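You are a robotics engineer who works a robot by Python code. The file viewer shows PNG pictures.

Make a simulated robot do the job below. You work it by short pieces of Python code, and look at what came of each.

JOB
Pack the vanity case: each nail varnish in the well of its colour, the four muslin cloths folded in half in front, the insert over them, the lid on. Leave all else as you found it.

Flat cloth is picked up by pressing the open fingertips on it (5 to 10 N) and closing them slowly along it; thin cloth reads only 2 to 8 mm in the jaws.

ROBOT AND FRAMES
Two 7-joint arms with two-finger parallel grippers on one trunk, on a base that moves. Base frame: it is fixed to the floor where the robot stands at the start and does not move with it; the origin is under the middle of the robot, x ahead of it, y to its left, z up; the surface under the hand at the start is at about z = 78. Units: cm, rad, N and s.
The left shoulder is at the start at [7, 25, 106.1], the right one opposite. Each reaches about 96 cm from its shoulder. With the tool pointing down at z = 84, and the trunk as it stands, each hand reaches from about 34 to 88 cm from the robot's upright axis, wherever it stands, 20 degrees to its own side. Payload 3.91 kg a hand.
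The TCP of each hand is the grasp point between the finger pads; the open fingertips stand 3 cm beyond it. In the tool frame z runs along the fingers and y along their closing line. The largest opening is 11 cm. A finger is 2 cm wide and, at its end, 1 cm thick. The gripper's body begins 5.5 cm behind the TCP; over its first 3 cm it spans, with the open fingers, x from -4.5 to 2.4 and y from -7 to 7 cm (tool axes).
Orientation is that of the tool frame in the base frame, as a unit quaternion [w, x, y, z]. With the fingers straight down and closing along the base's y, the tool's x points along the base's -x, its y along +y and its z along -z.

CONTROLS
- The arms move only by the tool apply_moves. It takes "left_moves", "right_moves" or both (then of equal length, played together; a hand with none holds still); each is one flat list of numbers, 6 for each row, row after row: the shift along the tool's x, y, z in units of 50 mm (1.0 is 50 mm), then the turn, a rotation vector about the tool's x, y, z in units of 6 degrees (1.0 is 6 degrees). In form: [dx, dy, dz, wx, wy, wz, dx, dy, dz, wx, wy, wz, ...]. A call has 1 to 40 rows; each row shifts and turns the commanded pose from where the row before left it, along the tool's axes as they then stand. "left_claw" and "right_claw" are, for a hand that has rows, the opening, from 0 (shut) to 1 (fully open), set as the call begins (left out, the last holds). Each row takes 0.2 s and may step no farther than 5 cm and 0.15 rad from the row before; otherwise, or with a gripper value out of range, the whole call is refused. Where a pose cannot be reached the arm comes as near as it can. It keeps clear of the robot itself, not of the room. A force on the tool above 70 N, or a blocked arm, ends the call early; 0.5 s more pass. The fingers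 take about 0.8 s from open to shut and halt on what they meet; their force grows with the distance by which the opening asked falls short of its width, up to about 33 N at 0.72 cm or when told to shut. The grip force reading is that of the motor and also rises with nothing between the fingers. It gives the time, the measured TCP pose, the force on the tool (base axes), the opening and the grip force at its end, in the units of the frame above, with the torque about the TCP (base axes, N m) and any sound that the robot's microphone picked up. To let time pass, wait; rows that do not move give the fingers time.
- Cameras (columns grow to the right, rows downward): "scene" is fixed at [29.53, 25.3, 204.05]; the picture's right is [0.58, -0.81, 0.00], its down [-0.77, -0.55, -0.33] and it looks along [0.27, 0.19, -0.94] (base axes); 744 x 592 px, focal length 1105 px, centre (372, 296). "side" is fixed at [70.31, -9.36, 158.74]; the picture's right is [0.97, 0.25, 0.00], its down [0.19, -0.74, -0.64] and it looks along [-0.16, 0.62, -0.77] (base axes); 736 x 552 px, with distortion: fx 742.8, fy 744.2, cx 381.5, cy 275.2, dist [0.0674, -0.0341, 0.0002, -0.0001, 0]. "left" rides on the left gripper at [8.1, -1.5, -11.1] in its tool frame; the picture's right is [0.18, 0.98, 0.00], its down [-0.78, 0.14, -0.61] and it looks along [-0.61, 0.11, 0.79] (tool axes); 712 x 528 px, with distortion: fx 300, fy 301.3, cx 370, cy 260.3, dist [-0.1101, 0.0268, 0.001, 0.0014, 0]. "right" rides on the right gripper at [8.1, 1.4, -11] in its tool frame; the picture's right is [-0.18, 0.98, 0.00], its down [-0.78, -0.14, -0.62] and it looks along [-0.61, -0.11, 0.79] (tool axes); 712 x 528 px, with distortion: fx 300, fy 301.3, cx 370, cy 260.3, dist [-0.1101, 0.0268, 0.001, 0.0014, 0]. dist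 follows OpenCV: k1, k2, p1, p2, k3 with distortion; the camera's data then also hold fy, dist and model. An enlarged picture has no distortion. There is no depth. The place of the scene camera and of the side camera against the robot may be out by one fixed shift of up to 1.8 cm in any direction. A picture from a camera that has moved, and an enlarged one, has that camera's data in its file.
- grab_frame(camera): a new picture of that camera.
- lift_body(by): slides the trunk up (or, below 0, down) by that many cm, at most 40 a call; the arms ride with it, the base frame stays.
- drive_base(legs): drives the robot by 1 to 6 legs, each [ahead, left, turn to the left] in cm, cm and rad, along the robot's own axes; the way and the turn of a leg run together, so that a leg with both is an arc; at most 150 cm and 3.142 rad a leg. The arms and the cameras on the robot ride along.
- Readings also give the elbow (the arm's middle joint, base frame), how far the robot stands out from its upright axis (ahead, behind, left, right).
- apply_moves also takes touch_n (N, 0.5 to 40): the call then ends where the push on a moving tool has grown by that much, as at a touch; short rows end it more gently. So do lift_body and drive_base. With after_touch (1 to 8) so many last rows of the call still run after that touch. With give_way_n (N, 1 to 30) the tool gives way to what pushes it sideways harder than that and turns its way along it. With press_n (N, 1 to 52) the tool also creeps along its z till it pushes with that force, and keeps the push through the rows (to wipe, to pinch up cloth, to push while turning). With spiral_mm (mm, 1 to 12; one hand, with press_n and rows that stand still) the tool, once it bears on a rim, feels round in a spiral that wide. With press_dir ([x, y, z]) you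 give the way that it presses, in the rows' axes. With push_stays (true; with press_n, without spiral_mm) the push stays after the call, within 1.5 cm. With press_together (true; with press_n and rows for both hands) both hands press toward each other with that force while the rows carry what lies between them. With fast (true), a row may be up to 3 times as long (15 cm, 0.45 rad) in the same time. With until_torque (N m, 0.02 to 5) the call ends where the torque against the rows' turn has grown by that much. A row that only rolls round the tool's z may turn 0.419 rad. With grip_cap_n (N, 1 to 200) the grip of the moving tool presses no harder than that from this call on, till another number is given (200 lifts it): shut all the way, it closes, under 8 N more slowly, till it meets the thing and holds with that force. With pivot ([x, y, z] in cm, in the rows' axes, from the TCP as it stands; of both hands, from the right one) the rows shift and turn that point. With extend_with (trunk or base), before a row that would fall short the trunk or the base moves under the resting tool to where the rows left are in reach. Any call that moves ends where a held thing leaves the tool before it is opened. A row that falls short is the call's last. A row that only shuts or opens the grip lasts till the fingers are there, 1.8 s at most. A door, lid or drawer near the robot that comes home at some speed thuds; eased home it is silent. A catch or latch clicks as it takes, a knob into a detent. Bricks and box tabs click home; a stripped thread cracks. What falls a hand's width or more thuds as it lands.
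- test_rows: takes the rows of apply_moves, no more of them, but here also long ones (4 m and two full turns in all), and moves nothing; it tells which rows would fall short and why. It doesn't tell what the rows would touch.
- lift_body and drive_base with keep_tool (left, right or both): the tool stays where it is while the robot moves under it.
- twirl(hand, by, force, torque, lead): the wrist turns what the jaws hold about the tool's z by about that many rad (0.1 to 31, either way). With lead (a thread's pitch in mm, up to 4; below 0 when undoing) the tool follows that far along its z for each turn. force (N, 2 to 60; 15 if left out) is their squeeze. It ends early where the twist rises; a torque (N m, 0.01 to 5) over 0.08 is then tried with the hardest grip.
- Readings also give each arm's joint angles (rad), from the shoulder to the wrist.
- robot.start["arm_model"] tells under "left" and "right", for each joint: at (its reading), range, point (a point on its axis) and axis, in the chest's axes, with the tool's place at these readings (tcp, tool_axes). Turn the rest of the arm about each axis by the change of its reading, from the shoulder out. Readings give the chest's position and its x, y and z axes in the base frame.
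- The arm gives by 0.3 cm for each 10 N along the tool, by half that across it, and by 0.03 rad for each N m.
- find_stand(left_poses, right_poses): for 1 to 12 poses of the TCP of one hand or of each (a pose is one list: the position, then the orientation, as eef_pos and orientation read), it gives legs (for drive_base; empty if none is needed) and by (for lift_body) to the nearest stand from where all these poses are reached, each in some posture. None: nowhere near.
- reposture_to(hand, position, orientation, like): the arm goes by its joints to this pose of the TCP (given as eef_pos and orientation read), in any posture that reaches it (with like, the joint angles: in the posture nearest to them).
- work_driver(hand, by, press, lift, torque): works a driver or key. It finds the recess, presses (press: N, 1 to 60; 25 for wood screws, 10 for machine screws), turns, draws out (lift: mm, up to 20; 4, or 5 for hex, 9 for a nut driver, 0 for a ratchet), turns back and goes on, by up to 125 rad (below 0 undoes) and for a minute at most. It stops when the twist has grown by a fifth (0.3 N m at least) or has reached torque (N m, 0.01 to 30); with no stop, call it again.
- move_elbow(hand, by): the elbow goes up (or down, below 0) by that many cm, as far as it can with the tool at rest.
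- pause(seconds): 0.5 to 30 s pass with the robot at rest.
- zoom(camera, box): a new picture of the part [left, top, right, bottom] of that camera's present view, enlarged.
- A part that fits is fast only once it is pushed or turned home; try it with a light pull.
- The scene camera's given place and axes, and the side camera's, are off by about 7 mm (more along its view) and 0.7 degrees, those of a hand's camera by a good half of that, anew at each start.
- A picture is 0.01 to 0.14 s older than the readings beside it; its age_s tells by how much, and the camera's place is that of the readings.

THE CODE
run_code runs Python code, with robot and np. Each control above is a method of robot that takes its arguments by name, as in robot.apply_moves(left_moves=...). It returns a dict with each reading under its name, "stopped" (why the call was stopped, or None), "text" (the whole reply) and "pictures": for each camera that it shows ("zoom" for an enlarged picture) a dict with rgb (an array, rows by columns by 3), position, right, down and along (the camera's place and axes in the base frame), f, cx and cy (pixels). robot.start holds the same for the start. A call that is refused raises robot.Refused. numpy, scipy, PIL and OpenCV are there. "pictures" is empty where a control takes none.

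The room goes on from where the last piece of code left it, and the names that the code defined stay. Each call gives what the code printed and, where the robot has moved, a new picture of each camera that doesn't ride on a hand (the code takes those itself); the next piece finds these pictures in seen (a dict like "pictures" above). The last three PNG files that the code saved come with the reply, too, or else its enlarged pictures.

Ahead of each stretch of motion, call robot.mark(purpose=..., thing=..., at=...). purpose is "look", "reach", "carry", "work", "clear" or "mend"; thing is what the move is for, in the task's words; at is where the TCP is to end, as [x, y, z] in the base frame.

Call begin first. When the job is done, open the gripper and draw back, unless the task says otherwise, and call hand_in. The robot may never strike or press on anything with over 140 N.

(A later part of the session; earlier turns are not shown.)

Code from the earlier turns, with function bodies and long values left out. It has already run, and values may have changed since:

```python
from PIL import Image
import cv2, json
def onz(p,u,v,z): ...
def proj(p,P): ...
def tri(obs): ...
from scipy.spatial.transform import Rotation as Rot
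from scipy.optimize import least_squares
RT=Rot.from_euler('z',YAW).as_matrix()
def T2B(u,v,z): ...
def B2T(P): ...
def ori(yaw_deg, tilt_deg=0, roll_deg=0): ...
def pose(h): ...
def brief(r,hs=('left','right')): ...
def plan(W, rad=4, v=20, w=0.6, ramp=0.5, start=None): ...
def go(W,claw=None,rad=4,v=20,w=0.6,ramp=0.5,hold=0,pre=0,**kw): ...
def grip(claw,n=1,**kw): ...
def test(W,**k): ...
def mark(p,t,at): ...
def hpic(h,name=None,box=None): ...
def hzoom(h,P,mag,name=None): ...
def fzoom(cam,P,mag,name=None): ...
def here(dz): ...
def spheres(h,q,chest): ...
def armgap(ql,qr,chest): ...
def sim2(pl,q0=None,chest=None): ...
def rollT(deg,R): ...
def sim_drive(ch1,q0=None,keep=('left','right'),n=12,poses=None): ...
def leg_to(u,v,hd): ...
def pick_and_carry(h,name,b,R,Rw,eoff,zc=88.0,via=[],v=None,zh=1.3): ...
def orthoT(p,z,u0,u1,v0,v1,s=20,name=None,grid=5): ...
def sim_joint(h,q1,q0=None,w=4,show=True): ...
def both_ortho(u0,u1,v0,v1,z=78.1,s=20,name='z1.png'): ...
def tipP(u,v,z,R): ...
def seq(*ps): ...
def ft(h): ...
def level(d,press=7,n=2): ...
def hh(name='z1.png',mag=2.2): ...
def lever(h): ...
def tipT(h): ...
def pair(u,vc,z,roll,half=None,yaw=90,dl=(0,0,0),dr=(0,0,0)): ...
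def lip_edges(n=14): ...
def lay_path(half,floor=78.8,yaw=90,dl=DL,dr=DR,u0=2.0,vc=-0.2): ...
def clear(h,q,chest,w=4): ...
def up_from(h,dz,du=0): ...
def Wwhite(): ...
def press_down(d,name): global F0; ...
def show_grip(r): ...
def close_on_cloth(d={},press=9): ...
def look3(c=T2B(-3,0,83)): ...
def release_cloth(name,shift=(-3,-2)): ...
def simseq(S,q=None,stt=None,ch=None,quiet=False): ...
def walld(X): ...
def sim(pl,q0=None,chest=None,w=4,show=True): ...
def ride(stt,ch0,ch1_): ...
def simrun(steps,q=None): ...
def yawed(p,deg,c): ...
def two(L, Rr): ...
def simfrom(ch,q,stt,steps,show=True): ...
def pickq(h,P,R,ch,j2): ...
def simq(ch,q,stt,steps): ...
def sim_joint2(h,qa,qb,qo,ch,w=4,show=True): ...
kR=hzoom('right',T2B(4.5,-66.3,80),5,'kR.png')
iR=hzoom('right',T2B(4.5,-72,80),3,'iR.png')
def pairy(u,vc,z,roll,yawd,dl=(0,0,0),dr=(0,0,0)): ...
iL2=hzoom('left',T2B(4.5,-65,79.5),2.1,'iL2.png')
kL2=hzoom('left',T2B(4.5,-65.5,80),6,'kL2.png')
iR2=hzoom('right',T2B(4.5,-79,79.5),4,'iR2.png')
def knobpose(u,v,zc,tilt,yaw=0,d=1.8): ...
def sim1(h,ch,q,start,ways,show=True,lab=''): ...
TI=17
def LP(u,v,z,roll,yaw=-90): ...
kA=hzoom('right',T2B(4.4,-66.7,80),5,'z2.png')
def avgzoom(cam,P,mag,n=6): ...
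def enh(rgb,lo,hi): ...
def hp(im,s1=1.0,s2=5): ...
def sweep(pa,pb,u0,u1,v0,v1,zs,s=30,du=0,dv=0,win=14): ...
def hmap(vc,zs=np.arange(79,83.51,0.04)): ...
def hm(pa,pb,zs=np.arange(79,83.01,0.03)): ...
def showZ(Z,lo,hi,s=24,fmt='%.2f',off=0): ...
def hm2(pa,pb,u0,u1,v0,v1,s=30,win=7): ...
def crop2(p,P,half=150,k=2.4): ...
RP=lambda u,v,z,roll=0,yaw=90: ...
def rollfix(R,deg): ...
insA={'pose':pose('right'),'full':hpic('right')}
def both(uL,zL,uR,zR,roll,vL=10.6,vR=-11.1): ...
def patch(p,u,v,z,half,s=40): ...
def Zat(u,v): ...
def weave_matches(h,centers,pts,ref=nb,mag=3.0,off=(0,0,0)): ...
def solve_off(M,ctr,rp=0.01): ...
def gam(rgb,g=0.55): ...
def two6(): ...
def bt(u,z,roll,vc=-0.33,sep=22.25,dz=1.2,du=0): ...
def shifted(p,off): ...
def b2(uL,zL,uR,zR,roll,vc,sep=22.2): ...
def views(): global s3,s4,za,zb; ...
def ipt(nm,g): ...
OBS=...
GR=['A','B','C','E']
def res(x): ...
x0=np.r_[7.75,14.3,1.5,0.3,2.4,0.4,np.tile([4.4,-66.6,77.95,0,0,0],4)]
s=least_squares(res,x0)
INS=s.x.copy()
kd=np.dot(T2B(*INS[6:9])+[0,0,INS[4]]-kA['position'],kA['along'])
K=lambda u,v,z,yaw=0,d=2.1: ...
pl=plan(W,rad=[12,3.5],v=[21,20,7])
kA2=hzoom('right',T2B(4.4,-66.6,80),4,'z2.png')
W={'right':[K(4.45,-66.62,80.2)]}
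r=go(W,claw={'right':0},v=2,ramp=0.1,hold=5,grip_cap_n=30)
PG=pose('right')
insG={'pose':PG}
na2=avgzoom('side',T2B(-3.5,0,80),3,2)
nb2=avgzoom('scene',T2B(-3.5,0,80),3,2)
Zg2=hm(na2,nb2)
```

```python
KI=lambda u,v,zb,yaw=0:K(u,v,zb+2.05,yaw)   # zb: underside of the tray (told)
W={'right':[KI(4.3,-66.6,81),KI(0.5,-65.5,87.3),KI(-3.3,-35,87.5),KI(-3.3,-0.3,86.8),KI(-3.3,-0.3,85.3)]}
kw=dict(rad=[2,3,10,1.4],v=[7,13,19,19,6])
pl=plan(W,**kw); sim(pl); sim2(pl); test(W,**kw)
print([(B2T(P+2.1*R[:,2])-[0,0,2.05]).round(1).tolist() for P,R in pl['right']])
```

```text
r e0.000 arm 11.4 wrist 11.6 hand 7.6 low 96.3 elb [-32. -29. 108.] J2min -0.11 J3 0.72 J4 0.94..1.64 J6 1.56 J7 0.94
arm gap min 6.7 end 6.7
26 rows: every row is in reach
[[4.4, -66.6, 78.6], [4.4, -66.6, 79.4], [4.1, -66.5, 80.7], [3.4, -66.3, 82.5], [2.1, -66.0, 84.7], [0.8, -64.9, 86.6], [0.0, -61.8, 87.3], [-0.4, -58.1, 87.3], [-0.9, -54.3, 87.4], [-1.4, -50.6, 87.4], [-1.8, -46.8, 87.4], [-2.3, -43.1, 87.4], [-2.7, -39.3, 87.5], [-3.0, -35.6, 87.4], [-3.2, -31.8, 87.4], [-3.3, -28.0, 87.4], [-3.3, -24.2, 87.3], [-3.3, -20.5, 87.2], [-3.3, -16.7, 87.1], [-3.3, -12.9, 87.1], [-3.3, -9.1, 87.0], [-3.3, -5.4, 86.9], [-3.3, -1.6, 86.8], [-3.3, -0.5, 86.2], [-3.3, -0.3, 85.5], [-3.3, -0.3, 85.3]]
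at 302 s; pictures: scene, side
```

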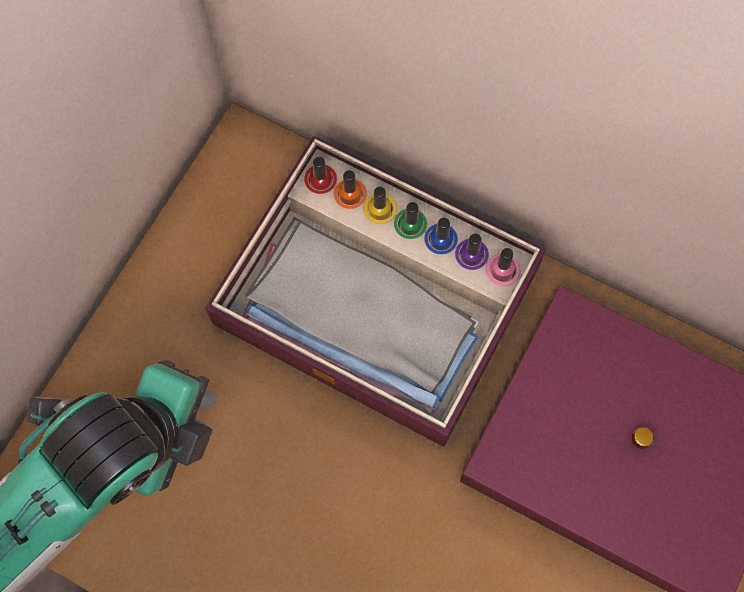

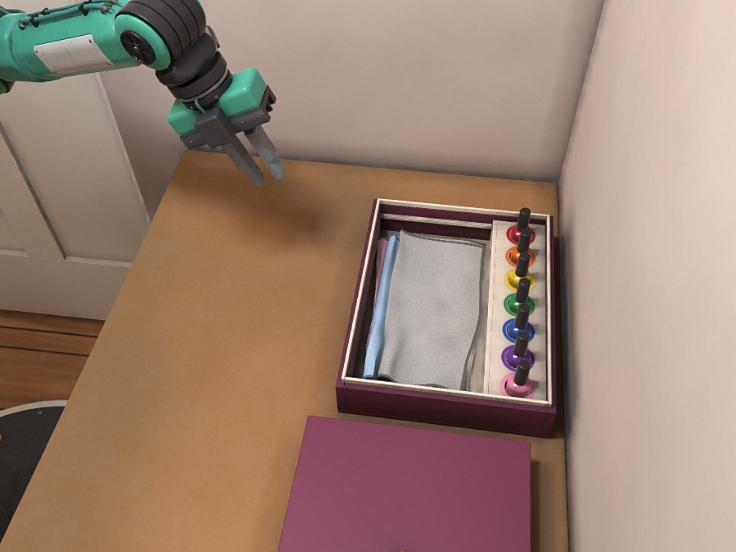

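```python
REF={}
for nm,P in dict(NL=T2B(-11.5,14.5,84.5),NR=T2B(-11.5,-14.5,84.5),FL=T2B(4.4,14.5,84),FR=T2B(4.4,-14.5,84),BL=T2B(11.5,14.5,84.5),BR=T2B(11.5,-14.5,84.5)).items():
    REF[nm]={c:fzoom(c,P,6) for c in('side','scene')}
W['right'][-1]=KI(-3.3,-0.3,85.6); W['right'][-2]=KI(-3.3,-0.3,87.0)
mark('carry','insert',KI(-3.4,-0.3,82.2)[0])
r=go(W,hold=2,**kw); brief(r); print(ft('right'))
hb=hpic('right','z1.png'); s3=fzoom('side',T2B(-3,0,85),2.4,'z2.png'); s4=fzoom('scene',T2B(-3,0,85),2.4,'z3.png')
```

```text
stopped: None t 308.5
  left T [-25.78   7.59  96.7 ] F [0.6, -0.3, 0.3] w 2.0 g 0.1 elbowT [-65.9  20.5 100.2] q [0.183, 0.346, -0.522, 2.054, 0.271, -1.602, -1.133]
  right T [-3.85 -0.34 89.49] F [0.0, 0.2, -1.8] w 2.08 g 33.2 elbowT [-32.6 -29.8 108.1] q [0.712, -0.098, -0.726, 1.0, 0.145, -1.431, 0.946]
(array([0.5, 0.2, 1.7]), array([ 0.03, -0.02, -0.01]))
at 308 s; pictures: scene, side, z1.png, z2.png, z3.png
```

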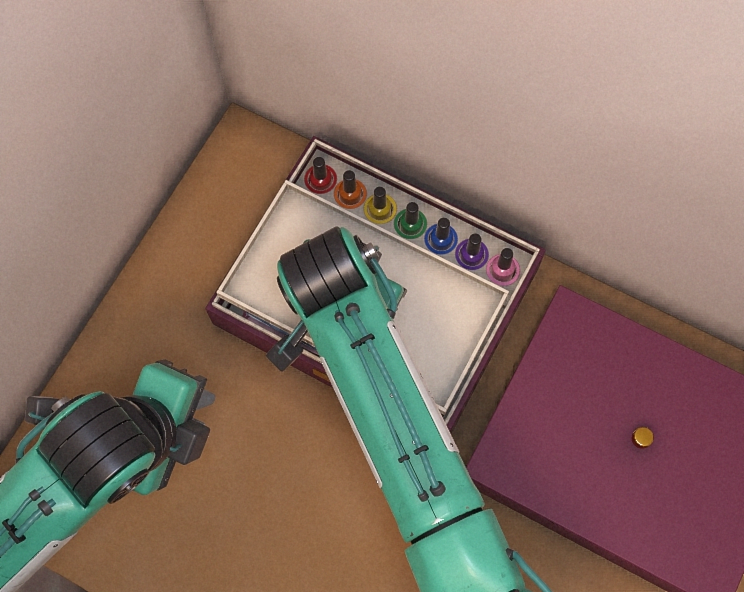

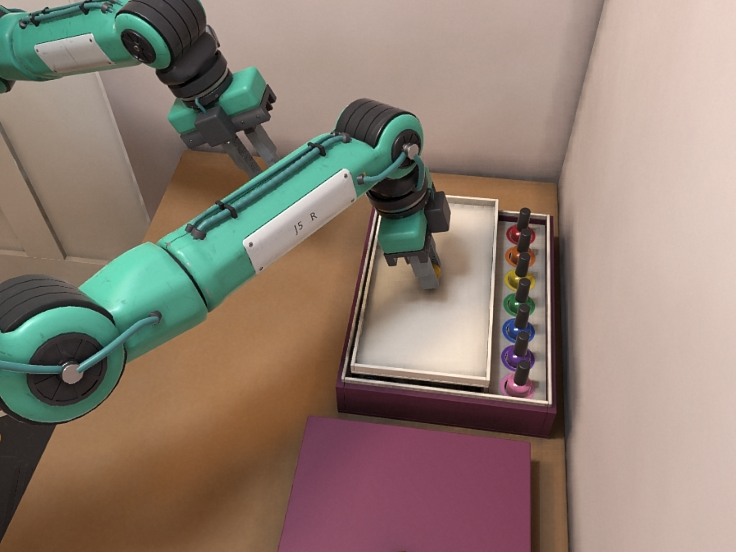

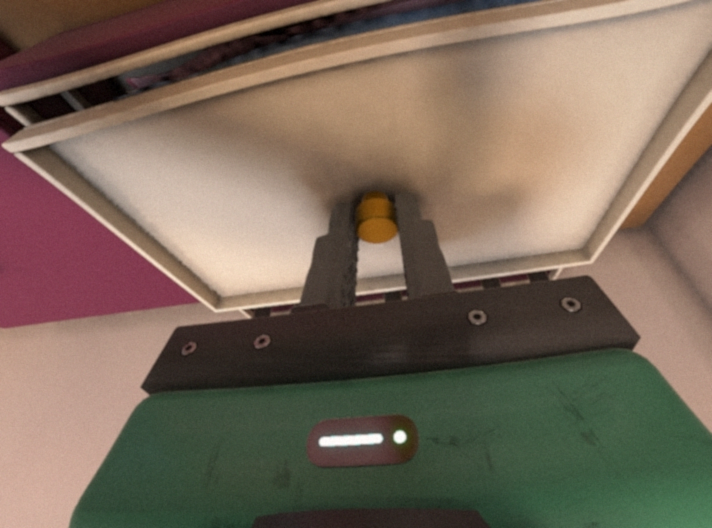

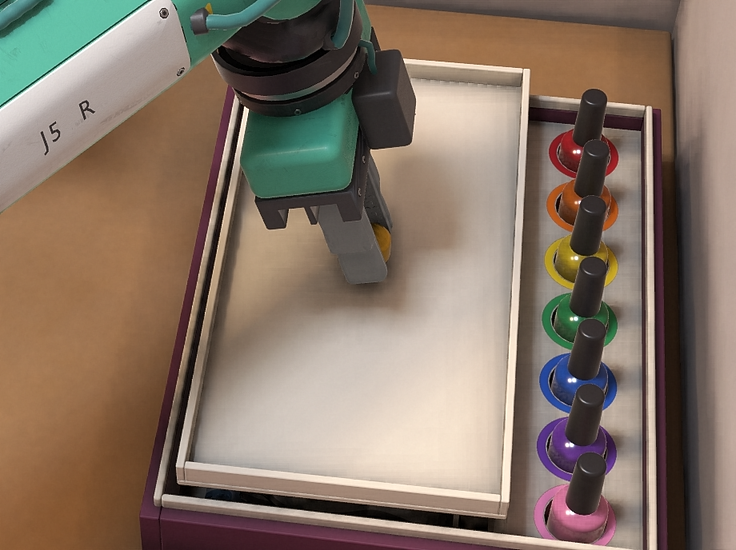

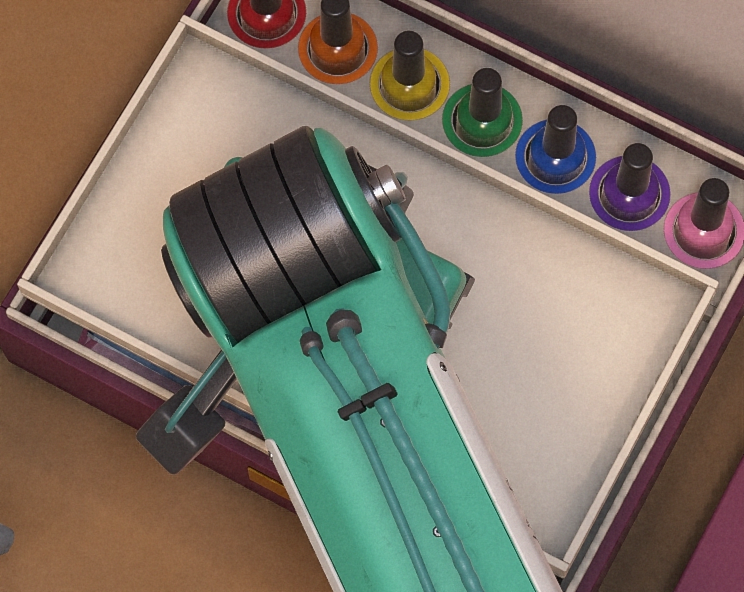

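```python
def tile(p,P,half=60,k=3):
    uv=proj(p,P); x0,y0=int(round(uv[0]))-half,int(round(uv[1]))-half
    im=np.array(Image.fromarray(p['rgb']).crop((x0,y0,x0+2*half,y0+2*half)).resize((2*half*k,2*half*k),Image.BICUBIC)); return im,(x0,y0,k)
def tiles(items,name,cols=4,half=59,k=3,marks=None):
    ims=[];info=[]
    for lab,p,P in items:
        im,o=tile(p,P,half,k); im=gam(im,0.8).copy()
        for X in (marks or []):
            uv=(proj(p,X)-o[:2]+0.5)*k-0.5
            if np.all(np.abs(uv)<2000): cv2.drawMarker(im,tuple(np.round(uv).astype(int)),(0,255,255),cv2.MARKER_CROSS,9,1)
        cv2.putText(im,lab,(4,14),0,0.5,(0,255,0),1); ims.append(im); info.append((p,o))
    while len(ims)%cols: ims.append(np.zeros_like(ims[0]))
    Image.fromarray(np.vstack([np.hstack(ims[i:i+cols]) for i in range(0,len(ims),cols)])).save(name)
    sz=2*half*k
    def pick(x,y):
        i=int(y//sz)*cols+int(x//sz); p,o=info[i]; return (p,(x%sz+0.5)/k-0.5+o[0],(y%sz+0.5)/k-0.5+o[1])
    return pick
TC={'NL':T2B(-11.1,14.2,87.1),'NR':T2B(-11.1,-14.2,87.1),'FL':T2B(4.3,14.2,87.1),'FR':T2B(4.3,-14.2,87.1)}
TZ={n:{c:fzoom(c,P,6) for c in('side','scene')} for n,P in TC.items()}
pickT=tiles([(n+' '+c,TZ[n][c],TC[n]) for c in('side','scene') for n in TC],'z1.png')
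BC={'NL':T2B(-11.5,14.5,84.6),'NR':T2B(-11.5,-14.5,84.6),'FL':T2B(4.4,14.5,83),'FR':T2B(4.4,-14.5,83.3)}
pickB=tiles([(n+' '+c,REF[n][c],BC[n]) for c in('side','scene') for n in BC],'z2.png')
```

```text
at 308 s; pictures: z1.png, z2.png
```

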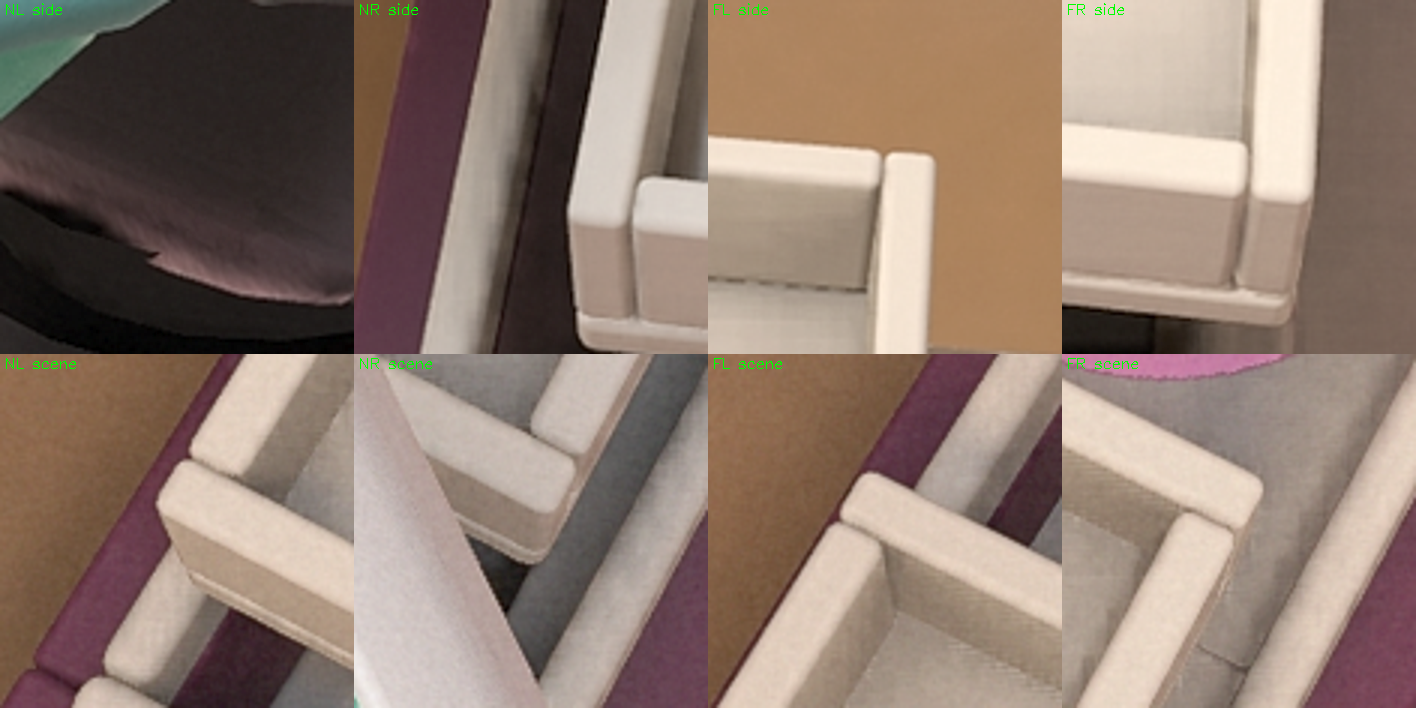

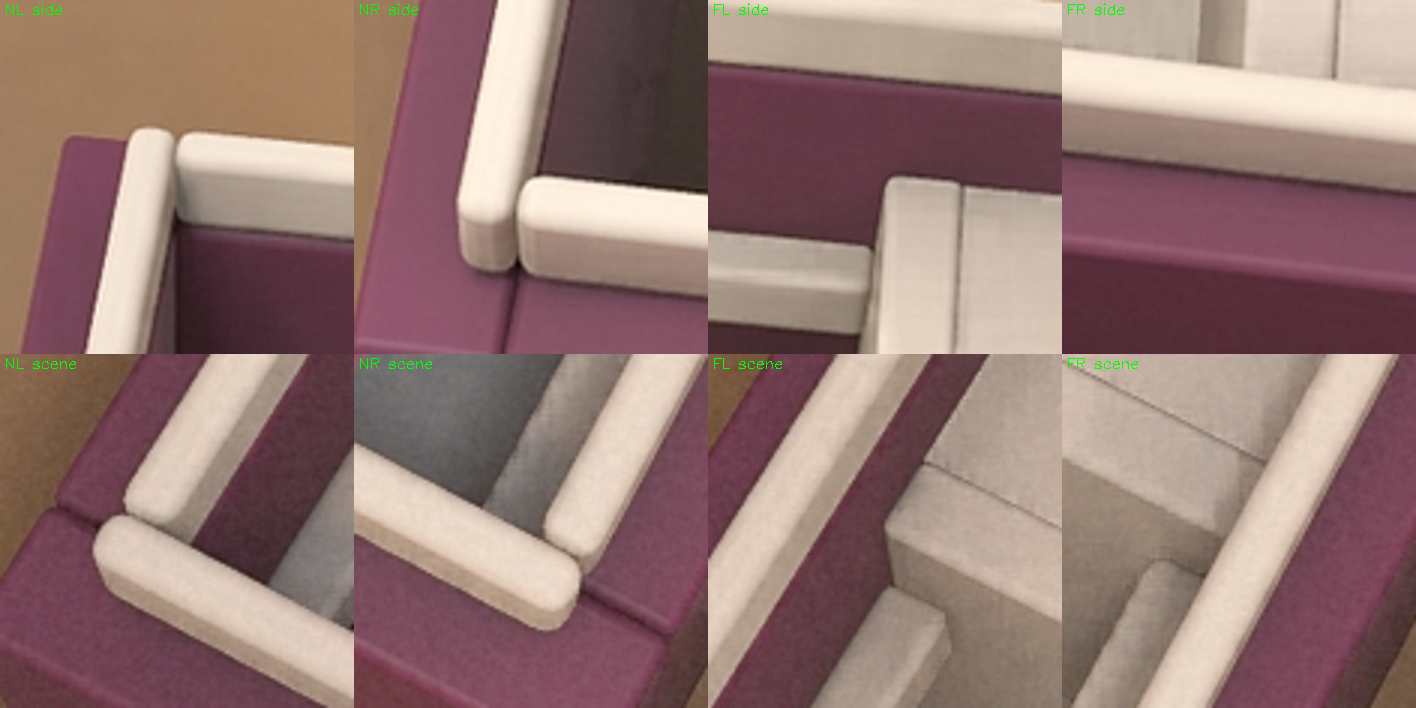

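```python
tr={}
for n,(p1,p2) in dict(NR=((566,220),(555,517)),FL=((937,153),(869,467)),FR=((1314,203),(1268,483))).items():
    X,e=tri([pickT(*p1),pickT(*p2)]); tr[n]=B2T(X); print('tray',n,tr[n].round(2),e)
zNL=tr['FL'][2]+tr['NR'][2]-tr['FR'][2]; tr['NL']=B2T(onz(*pickT(153,505),zNL)); print('tray NL',tr['NL'].round(2))
by={}
for n,(p1,p2) in dict(NL=((174,168),(172,530)),NR=((523,173),(536,538)),FL=((887,175),(884,524))).items():
    X,e=tri([pickB(*p1),pickB(*p2)]); by[n]=B2T(X); print('bay',n,by[n].round(2),e)
print('block right',B2T(onz(*pickB(1215,535),by['FL'][2])).round(2),B2T(onz(*pickB(1247,30),by['FL'][2])).round(2))
X,e=tri([pickB(871,277),pickB(946,616)]); print('ledge inner top',B2T(X).round(2),e)
c=np.mean(list(tr.values()),0); print('tray centre',c.round(2),'yaw',np.degrees(np.arctan2(-(tr['NL'][0]+tr['FL'][0]-tr['NR'][0]-tr['FR'][0])/2,28.5)).round(2),'bay yaw',np.degrees(np.arctan2(-(by['NL'][0]-by['NR'][0]),29)).round(2))
```

```text
tray NR [-10.88 -14.27  86.76] [0.01, 0.01]
tray FL [ 4.66 14.53 87.08] [0.02, 0.02]
tray FR [  4.76 -14.2   86.89] [0.01, 0.01]
tray NL [-10.99  14.46  86.95]
bay NL [-11.53  14.51  84.69] [0.01, 0.01]
bay NR [-11.55 -14.54  84.71] [0.0, 0.0]
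bay FL [ 4.42 14.51 83.05] [0.01, 0.01]
block right [  4.39 -14.36  83.05] [  4.41 -13.24  83.05]
ledge inner top [ 4.34 14.05 82.34] [0.04, 0.04]
tray centre [-3.11  0.13 86.92] yaw 0.21 bay yaw -0.04
at 308 s; pictures: none, as the robot has not moved
```

```python
P0,R0=pose('right'); C0=T2B(*c)   # tray top centre (true) at this told pose
def held(dT,rot=(0,0,0),P0=None,R0=None,C=None):
    Q=Rot.from_rotvec(RT@np.radians(rot)).as_matrix(); return (C+Q@(P0-C)+RT@np.array(dT),Q@R0)
rotc=(-0.38,0.48,-0.25)
A1=held((-0.33,-0.145,-0.3),rotc,P0,R0,C0); A2=held((-0.36,-0.145,-1.85),rotc,P0,R0,C0)
mark('carry','insert',A2[0]-[0,0,1.2])
r=go({'right':[A1,A2]},v=[1.5,2.2],rad=0.1,ramp=0.2,hold=2,touch_n=2.5); brief(r); print(ft('right'))
def cur_delta(P0,R0,C):
    P,R=pose('right'); Q=R@R0.T; return (RT.T@(P+Q@(C-P0)-C)).round(2),np.degrees(RT.T@Rot.from_matrix(Q).as_rotvec()).round(2)
d,rr=cur_delta(P0,R0,C0); print(d,rr)
TC={n:T2B(*(tr[n]+d)) for n in('NL','NR','FL','FR')}
TZ={n:{c_:fzoom(c_,P,6) for c_ in('side','scene')} for n,P in TC.items()}
pickT=tiles([(n+' '+c_,TZ[n][c_],TC[n]) for c_ in('side','scene') for n in TC],'z1.png')
```

```text
stopped: None t 310.2
  left T [-25.78   7.59  96.7 ] F [0.7, -0.3, 0.2] w 2.0 g 0.0 elbowT [-65.9  20.5 100.2] q [0.183, 0.346, -0.522, 2.054, 0.271, -1.602, -1.133]
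  right T [-4.16 -0.51 87.62] F [0.0, -0.1, -1.8] w 2.08 g 32.9 elbowT [-33.  -29.7 107.8] q [0.7, -0.105, -0.73, 0.962, 0.14, -1.396, 0.944]
(array([ 0.5, -0.1,  1.7]), array([-0.02, -0.03, -0.  ]))
[-0.33 -0.18 -1.88] [-0.31  0.49 -0.05]
at 310 s; pictures: scene, side, z1.png
```

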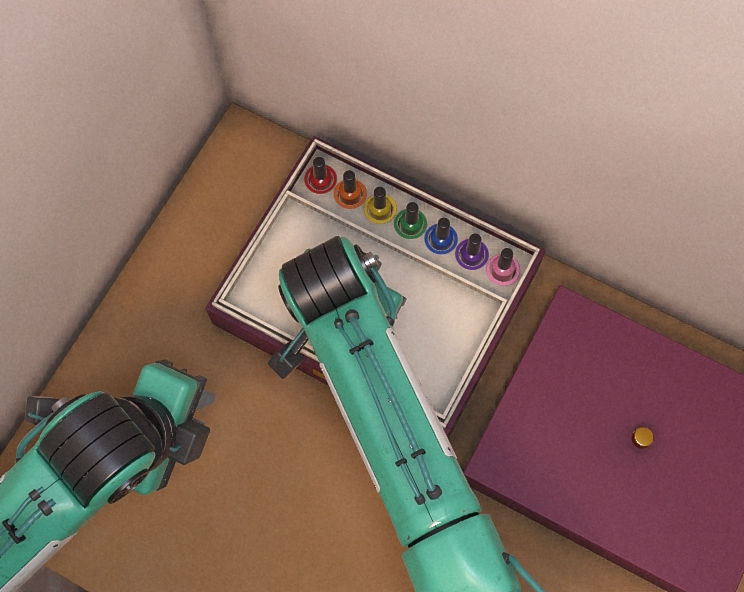

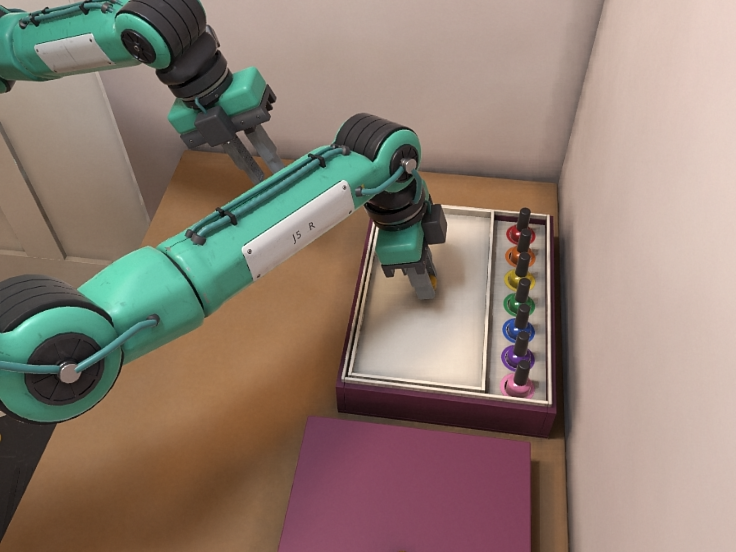

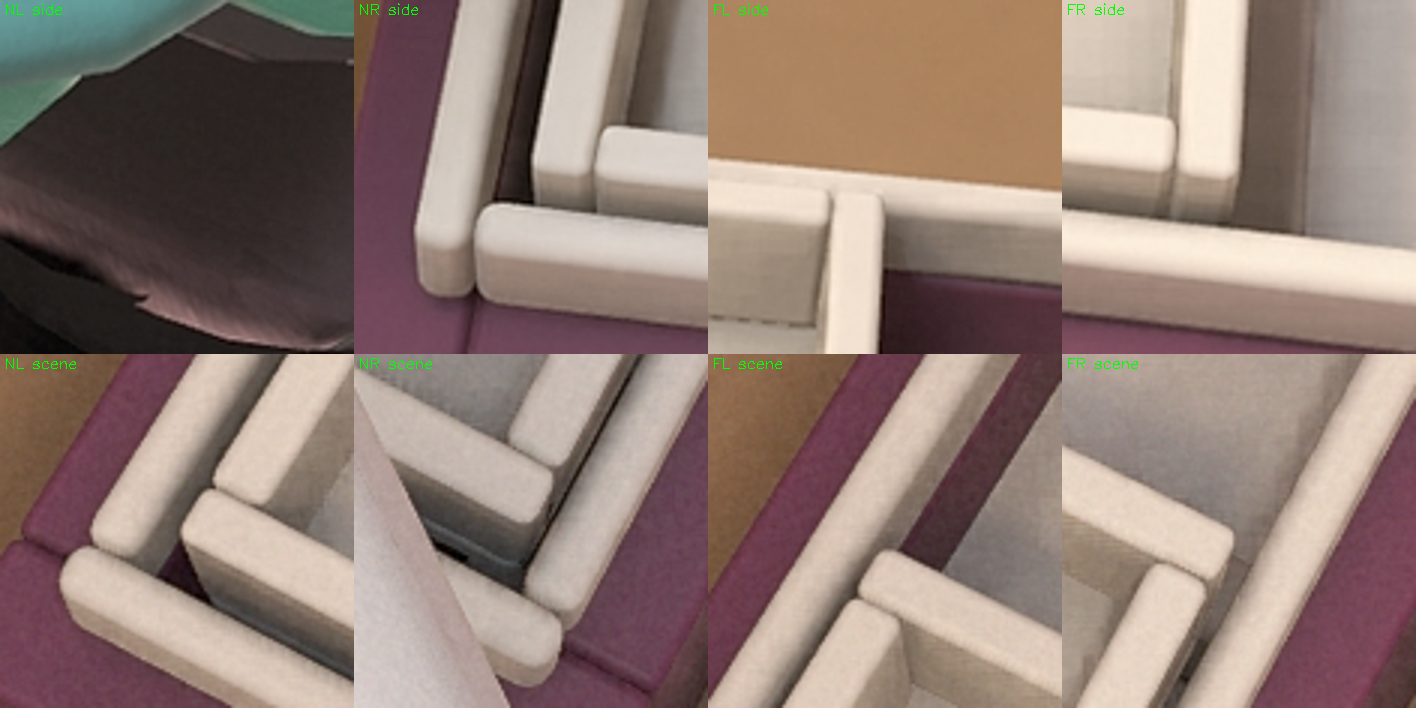

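```python
tr2={}
for n,(p1,p2) in dict(NR=((531,172),(533,527)),FL=((886,195),(886,545)),FR=((1242,181),(1239,531))).items():
    X,e=tri([pickT(*p1),pickT(*p2)]); tr2[n]=B2T(X); print('tray',n,tr2[n].round(2),e)
zNL=tr2['FL'][2]+tr2['NR'][2]-tr2['FR'][2]; tr2['NL']=B2T(onz(*pickT(177,535),zNL)); print('tray NL',tr2['NL'].round(2))
c2=np.mean(list(tr2.values()),0); print(c2.round(2))
```

```text
tray NR [-11.21 -14.45  84.98] [0.01, 0.01]
tray FL [ 4.33 14.36 85.02] [0.01, 0.01]
tray FR [  4.44 -14.37  84.99] [0.0, 0.0]
tray NL [-11.33  14.3   85.01]
[-3.44 -0.04 85.  ]
at 310 s; pictures: none, as the robot has not moved
```

```python
P1,R1=pose('right'); C1=T2B(*c2)
A1=held((-0.15,0.02,-0.1),(0,0,-0.3),P1,R1,C1); A2=held((-0.15,0.02,-1.6),(0,0,-0.3),P1,R1,C1)
r=go({'right':[A1,A2]},v=[0.6,1.3],rad=0.05,ramp=0.2,hold=1,touch_n=3); brief(r); print(ft('right'))
d,rr=cur_delta(P1,R1,C1); print(d,rr)
TC={n:T2B(*(tr2[n]+d)) for n in('NL','NR','FL','FR')}
TZ={n:{c_:fzoom(c_,P,6) for c_ in('side','scene')} for n,P in TC.items()}
pickT=tiles([(n+' '+c_,TZ[n][c_],TC[n]) for c_ in('side','scene') for n in TC],'z1.png')
```

```text
stopped: stopped in row 9 (right hand): the force on the tool changed by as much as was asked; the commanded pose now lies on the row's line, as far along as the tool got t 312.5
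  left T [-25.76   7.6   96.69] F [0.7, -0.3, 0.3] w 2.0 g 0.0 elbowT [-65.9  20.5 100.1] q [0.183, 0.346, -0.522, 2.054, 0.271, -1.6, -1.133]
  right T [-4.27 -0.44 86.43] F [0.3, 0.3, -0.5] w 2.08 g 33.2 elbowT [-33.2 -29.3 107.8] q [0.696, -0.113, -0.728, 0.929, 0.131, -1.368, 0.953]
(array([-0.2,  0.3,  0.6]), array([ 0.  , -0.01, -0.  ]))
[-0.11  0.06 -1.19] [ 0.07 -0.   -0.45]
at 313 s; pictures: scene, side, z1.png
```

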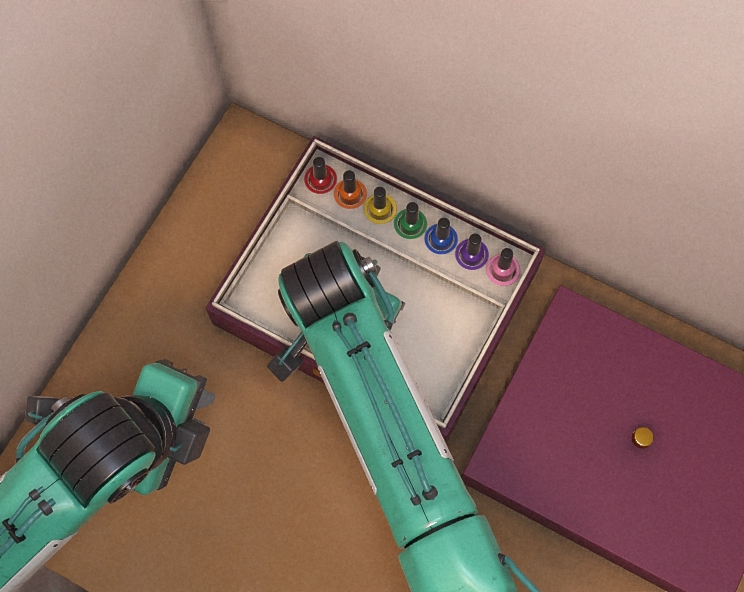

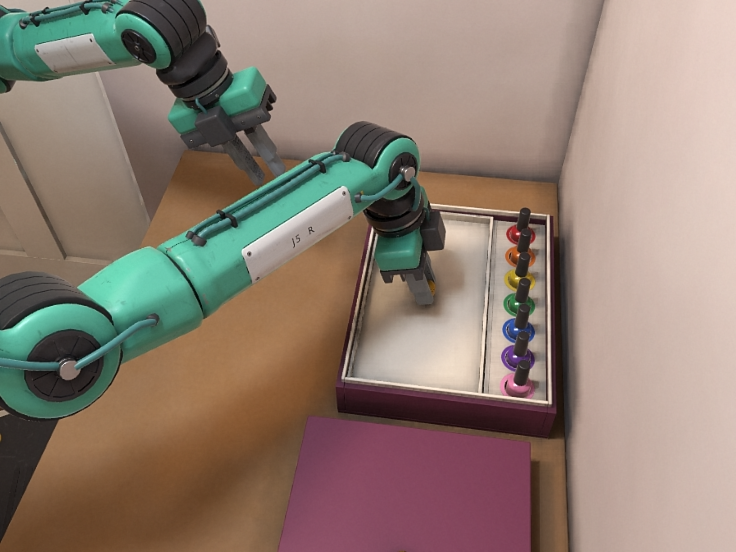

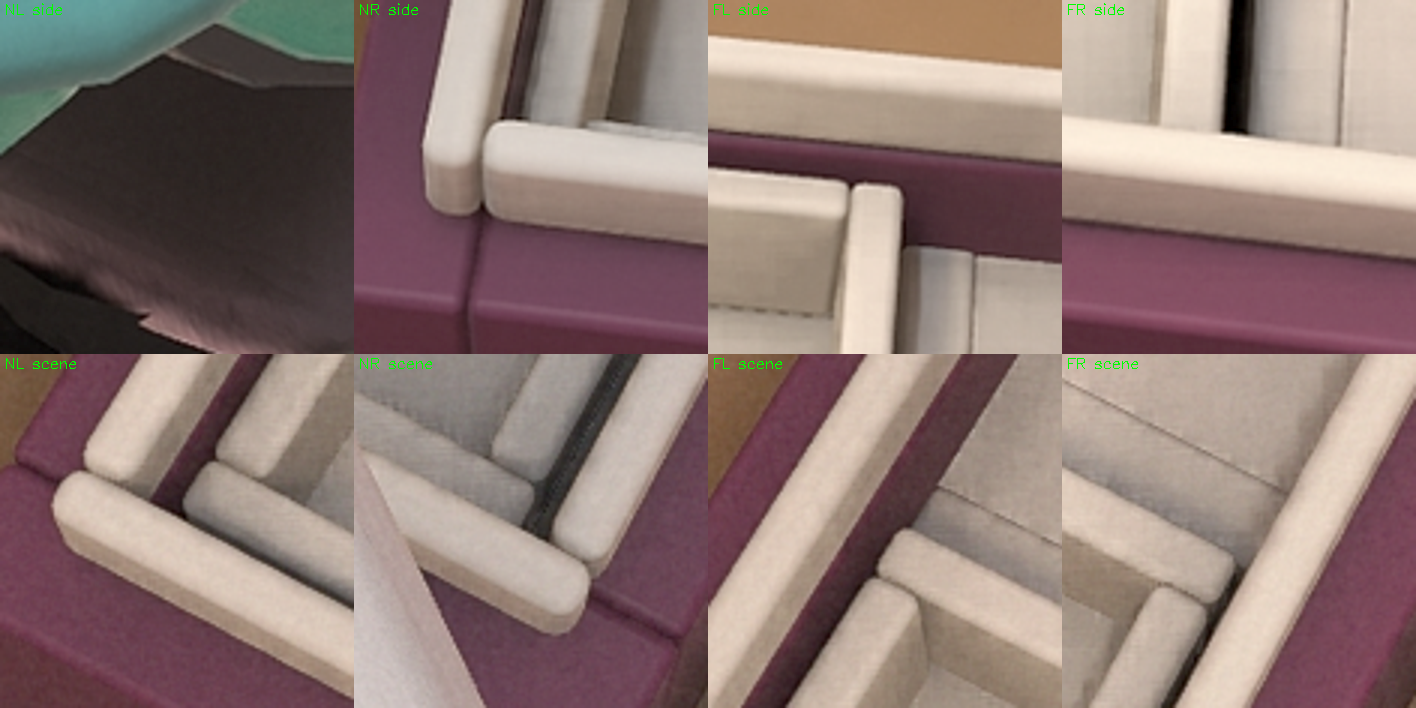

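```python
LC={'NL':T2B(-15.16,-18.88,82.66),'FL':T2B(9.87,-18.76,82.66),'NR':T2B(-14.91,-49.88,82.66),'K':T2B(-2.45,-34.33,84.3)}
LZ={n:{c_:fzoom(c_,P,6) for c_ in('side','scene')} for n,P in LC.items()}
pickL=tiles([(n+' '+c_,LZ[n][c_],LC[n]) for c_ in('side','scene') for n in LC],'z1.png',half=88,k=2)
```

```text
at 313 s; pictures: z1.png
```

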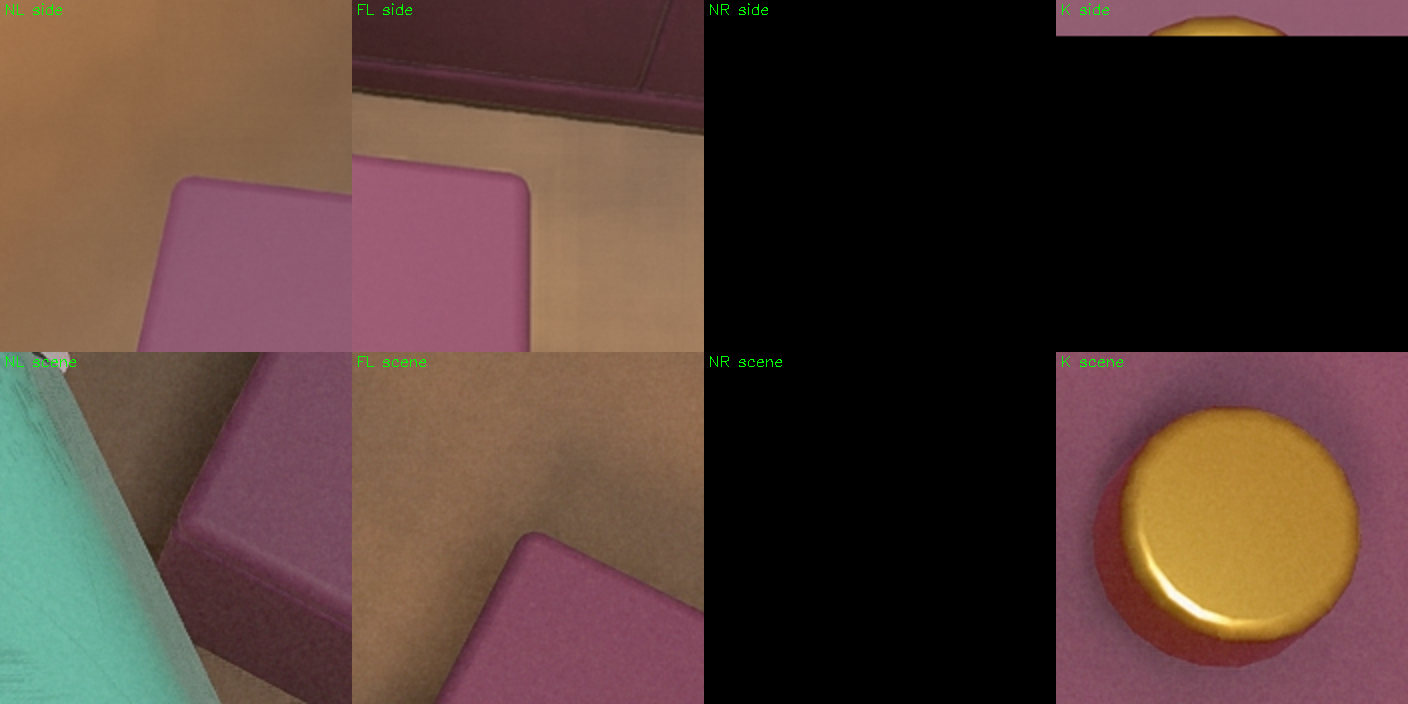

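```python
p,u_,v_=pickL(1240,523)
for z in (84.2,84.4,84.6,84.8,85.0):
    X=onz(p,u_,v_,z); dep=np.dot(X-p['position'],p['along']); rad=118/2/p['f']*dep
    th=np.linspace(0,2*np.pi,200); Cc=X+np.c_[np.cos(th),np.sin(th),0*th]*rad
    ps,us,vs=pickL(1217,15); q_=proj(ps,Cc); print(z,B2T(X).round(2),'r %.2f'%rad,'side top y pred %.1f seen %.1f'%(q_[:,1].min(),vs),'x %.1f %.1f'%(q_[q_[:,1].argmin(),0],us))
```

```text
84.2 [ -2.34 -34.38  84.2 ] r 1.07 side top y pred 559.4 seen 539.2 x 371.4 359.2
84.4 [ -2.41 -34.36  84.4 ] r 1.07 side top y pred 553.2 seen 539.2 x 368.2 359.2
84.6 [ -2.47 -34.33  84.6 ] r 1.07 side top y pred 547.0 seen 539.2 x 364.9 359.2
84.8 [ -2.53 -34.31  84.8 ] r 1.07 side top y pred 540.8 seen 539.2 x 361.6 359.2
85.0 [ -2.59 -34.29  85.  ] r 1.07 side top y pred 534.6 seen 539.2 x 358.2 359.2
at 313 s; pictures: none, as the robot has not moved
```

```python
W={'right':[up_from('right',3.6),K(-3.4,-3.5,89.3)]}
mark('clear','insert',W['right'][-1][0])
r=go(W,claw={'right':4.4},rad=1.8,v=[8,12],pre=2,ramp=0.3); brief(r)
W={'right':[K(-2.45,-34.5,89.6),K(-2.45,-34.5,84.45)]}
pl=plan(W,rad=4,v=[20,7]); sim(pl); print([B2T(P+3*R[:,2]).round(1).tolist() for P,R in pl['right']])
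mark('reach','lid',W['right'][-1][0])
r=go(W,rad=4,v=[20,7],hold=1); brief(r)
hb=hpic('right','z1.png'); kB=hzoom('right',T2B(-2.5,-34.4,84.3),4,'z2.png'); print(proj(kB,T2B(-2.45,-34.5,84.95)))
s2=fzoom('scene',T2B(-1,0,83),2.3,'z3.png')
```

```text
stopped: None t 314.6
  left T [-25.78   7.6   96.69] F [0.6, -0.4, 0.1] w 2.0 g 0.0 elbowT [-65.9  20.5 100.2] q [0.183, 0.346, -0.522, 2.054, 0.271, -1.6, -1.133]
  right T [-4.02 -3.46 91.34] F [-0.3, -0.1, -0.9] w 4.37 g 0.1 elbowT [-32.8 -32.5 106.9] q [0.674, -0.035, -0.702, 1.141, 0.15, -1.522, 0.918]
r e0.000 arm 18.4 wrist 17.8 hand 14.6 low 97.2 elb [-39. -56. 104.] J2min -0.03 J3 0.70 J4 1.14..1.60 J6 1.57 J7 0.91
[[-3.1, -4.3, 88.5], [-3.0, -6.6, 88.5], [-2.9, -10.3, 88.5], [-2.8, -14.2, 88.6], [-2.7, -18.2, 88.6], [-2.6, -22.1, 88.6], [-2.4, -26.1, 88.7], [-2.3, -30.0, 88.7], [-2.2, -32.9, 88.2], [-2.2, -33.9, 87.2], [-2.2, -34.4, 86.0], [-2.2, -34.5, 84.7], [-2.2, -34.5, 83.9], [-2.2, -34.5, 83.6]]
stopped: None t 318.5
  left T [-25.74   7.47  96.7 ] F [0.7, -0.3, 0.1] w 2.0 g 0.0 elbowT [-65.8  20.5 100.2] q [0.183, 0.346, -0.522, 2.053, 0.271, -1.6, -1.133]
  right T [ -2.92 -34.49  86.37] F [0.2, 0.2, -0.5] w 4.37 g 0.0 elbowT [-39.  -56.1 104.3] q [0.346, 0.497, -0.461, 1.513, 0.407, -1.386, 0.653]
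[351.272 310.445]
at 319 s; pictures: scene, side, z1.png, z2.png, z3.png
```

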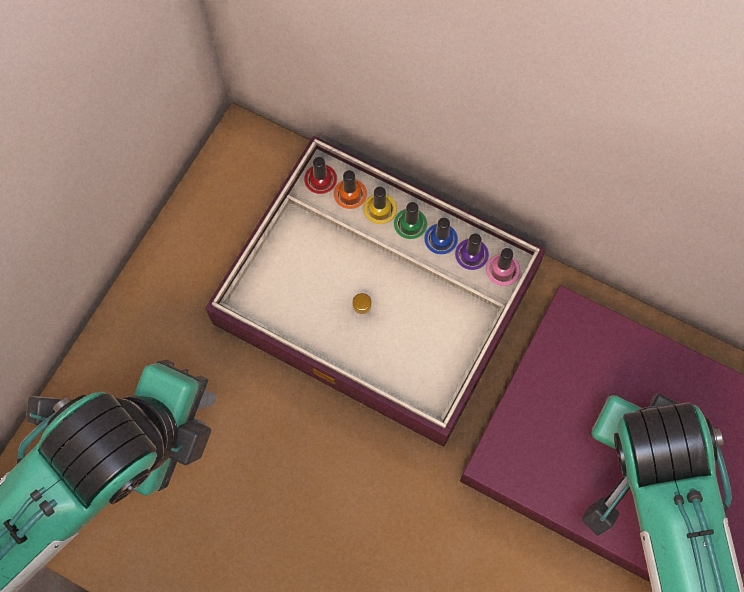

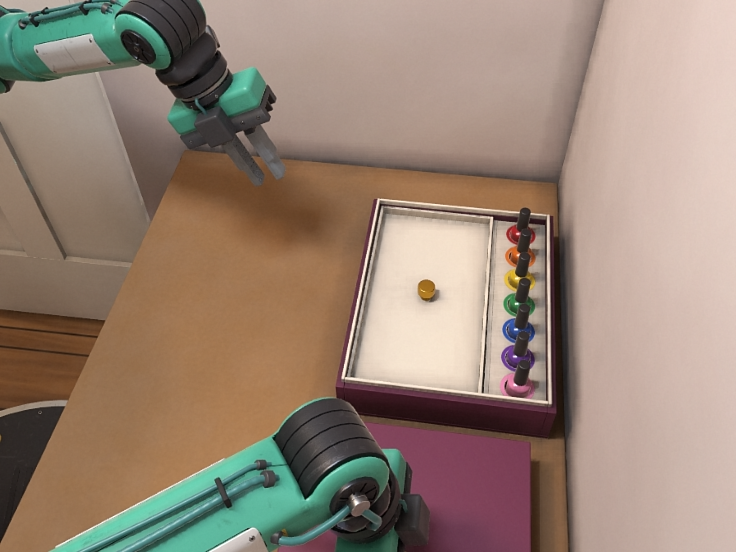

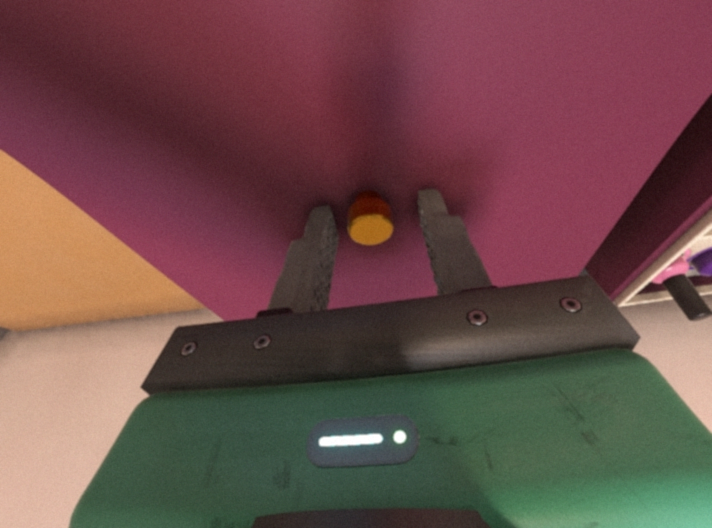

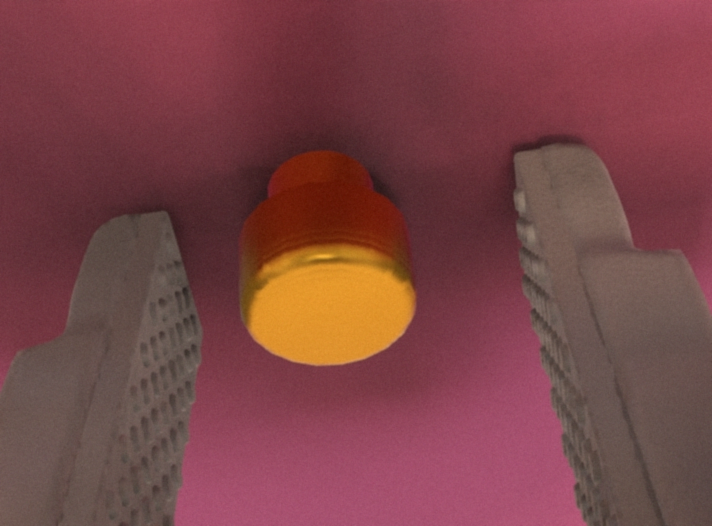

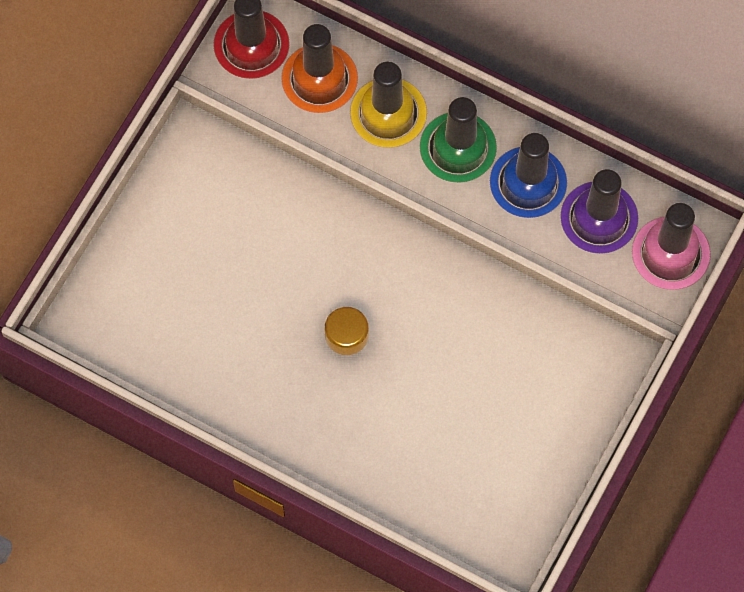

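```python
CC={'NL':T2B(-12.5,15.5,83.97),'NR':T2B(-12.5,-15.5,83.97),'FL':T2B(12.5,15.5,83.97),'FR':T2B(12.5,-15.5,83.97)}
CZ={n:{c_:fzoom(c_,P,6) for c_ in('side','scene')} for n,P in CC.items()}
pickC=tiles([(n+' '+c_,CZ[n][c_],CC[n]) for c_ in('side','scene') for n in CC],'z1.png',marks=list(CC.values()))
W={'right':[K(-2.55,-34.75,84.5)]}
mark('reach','lid',W['right'][0][0])
r=go(W,v=2,ramp=0.1,hold=1); r=grip({'right':0},4,grip_cap_n=200); brief(r); print(ft('right'))
kB=hzoom('right',T2B(-2.5,-34.4,84.3),4,'z2.png')
```

```text
stopped: None t 320.9
  left T [-25.74   7.46  96.7 ] F [0.7, -0.3, 0.0] w 2.0 g 0.1 elbowT [-65.8  20.5 100.2] q [0.183, 0.346, -0.522, 2.053, 0.271, -1.6, -1.134]
  right T [ -3.17 -34.77  86.46] F [-1.0, -1.3, -0.4] w 2.11 g 33.0 elbowT [-39.2 -56.2 104.3] q [0.34, 0.501, -0.456, 1.522, 0.408, -1.393, 0.661]
(array([ 1.2, -1.2,  0.1]), array([ 0.01, -0.05,  0.01]))
at 321 s; pictures: scene, side, z1.png, z2.png
```

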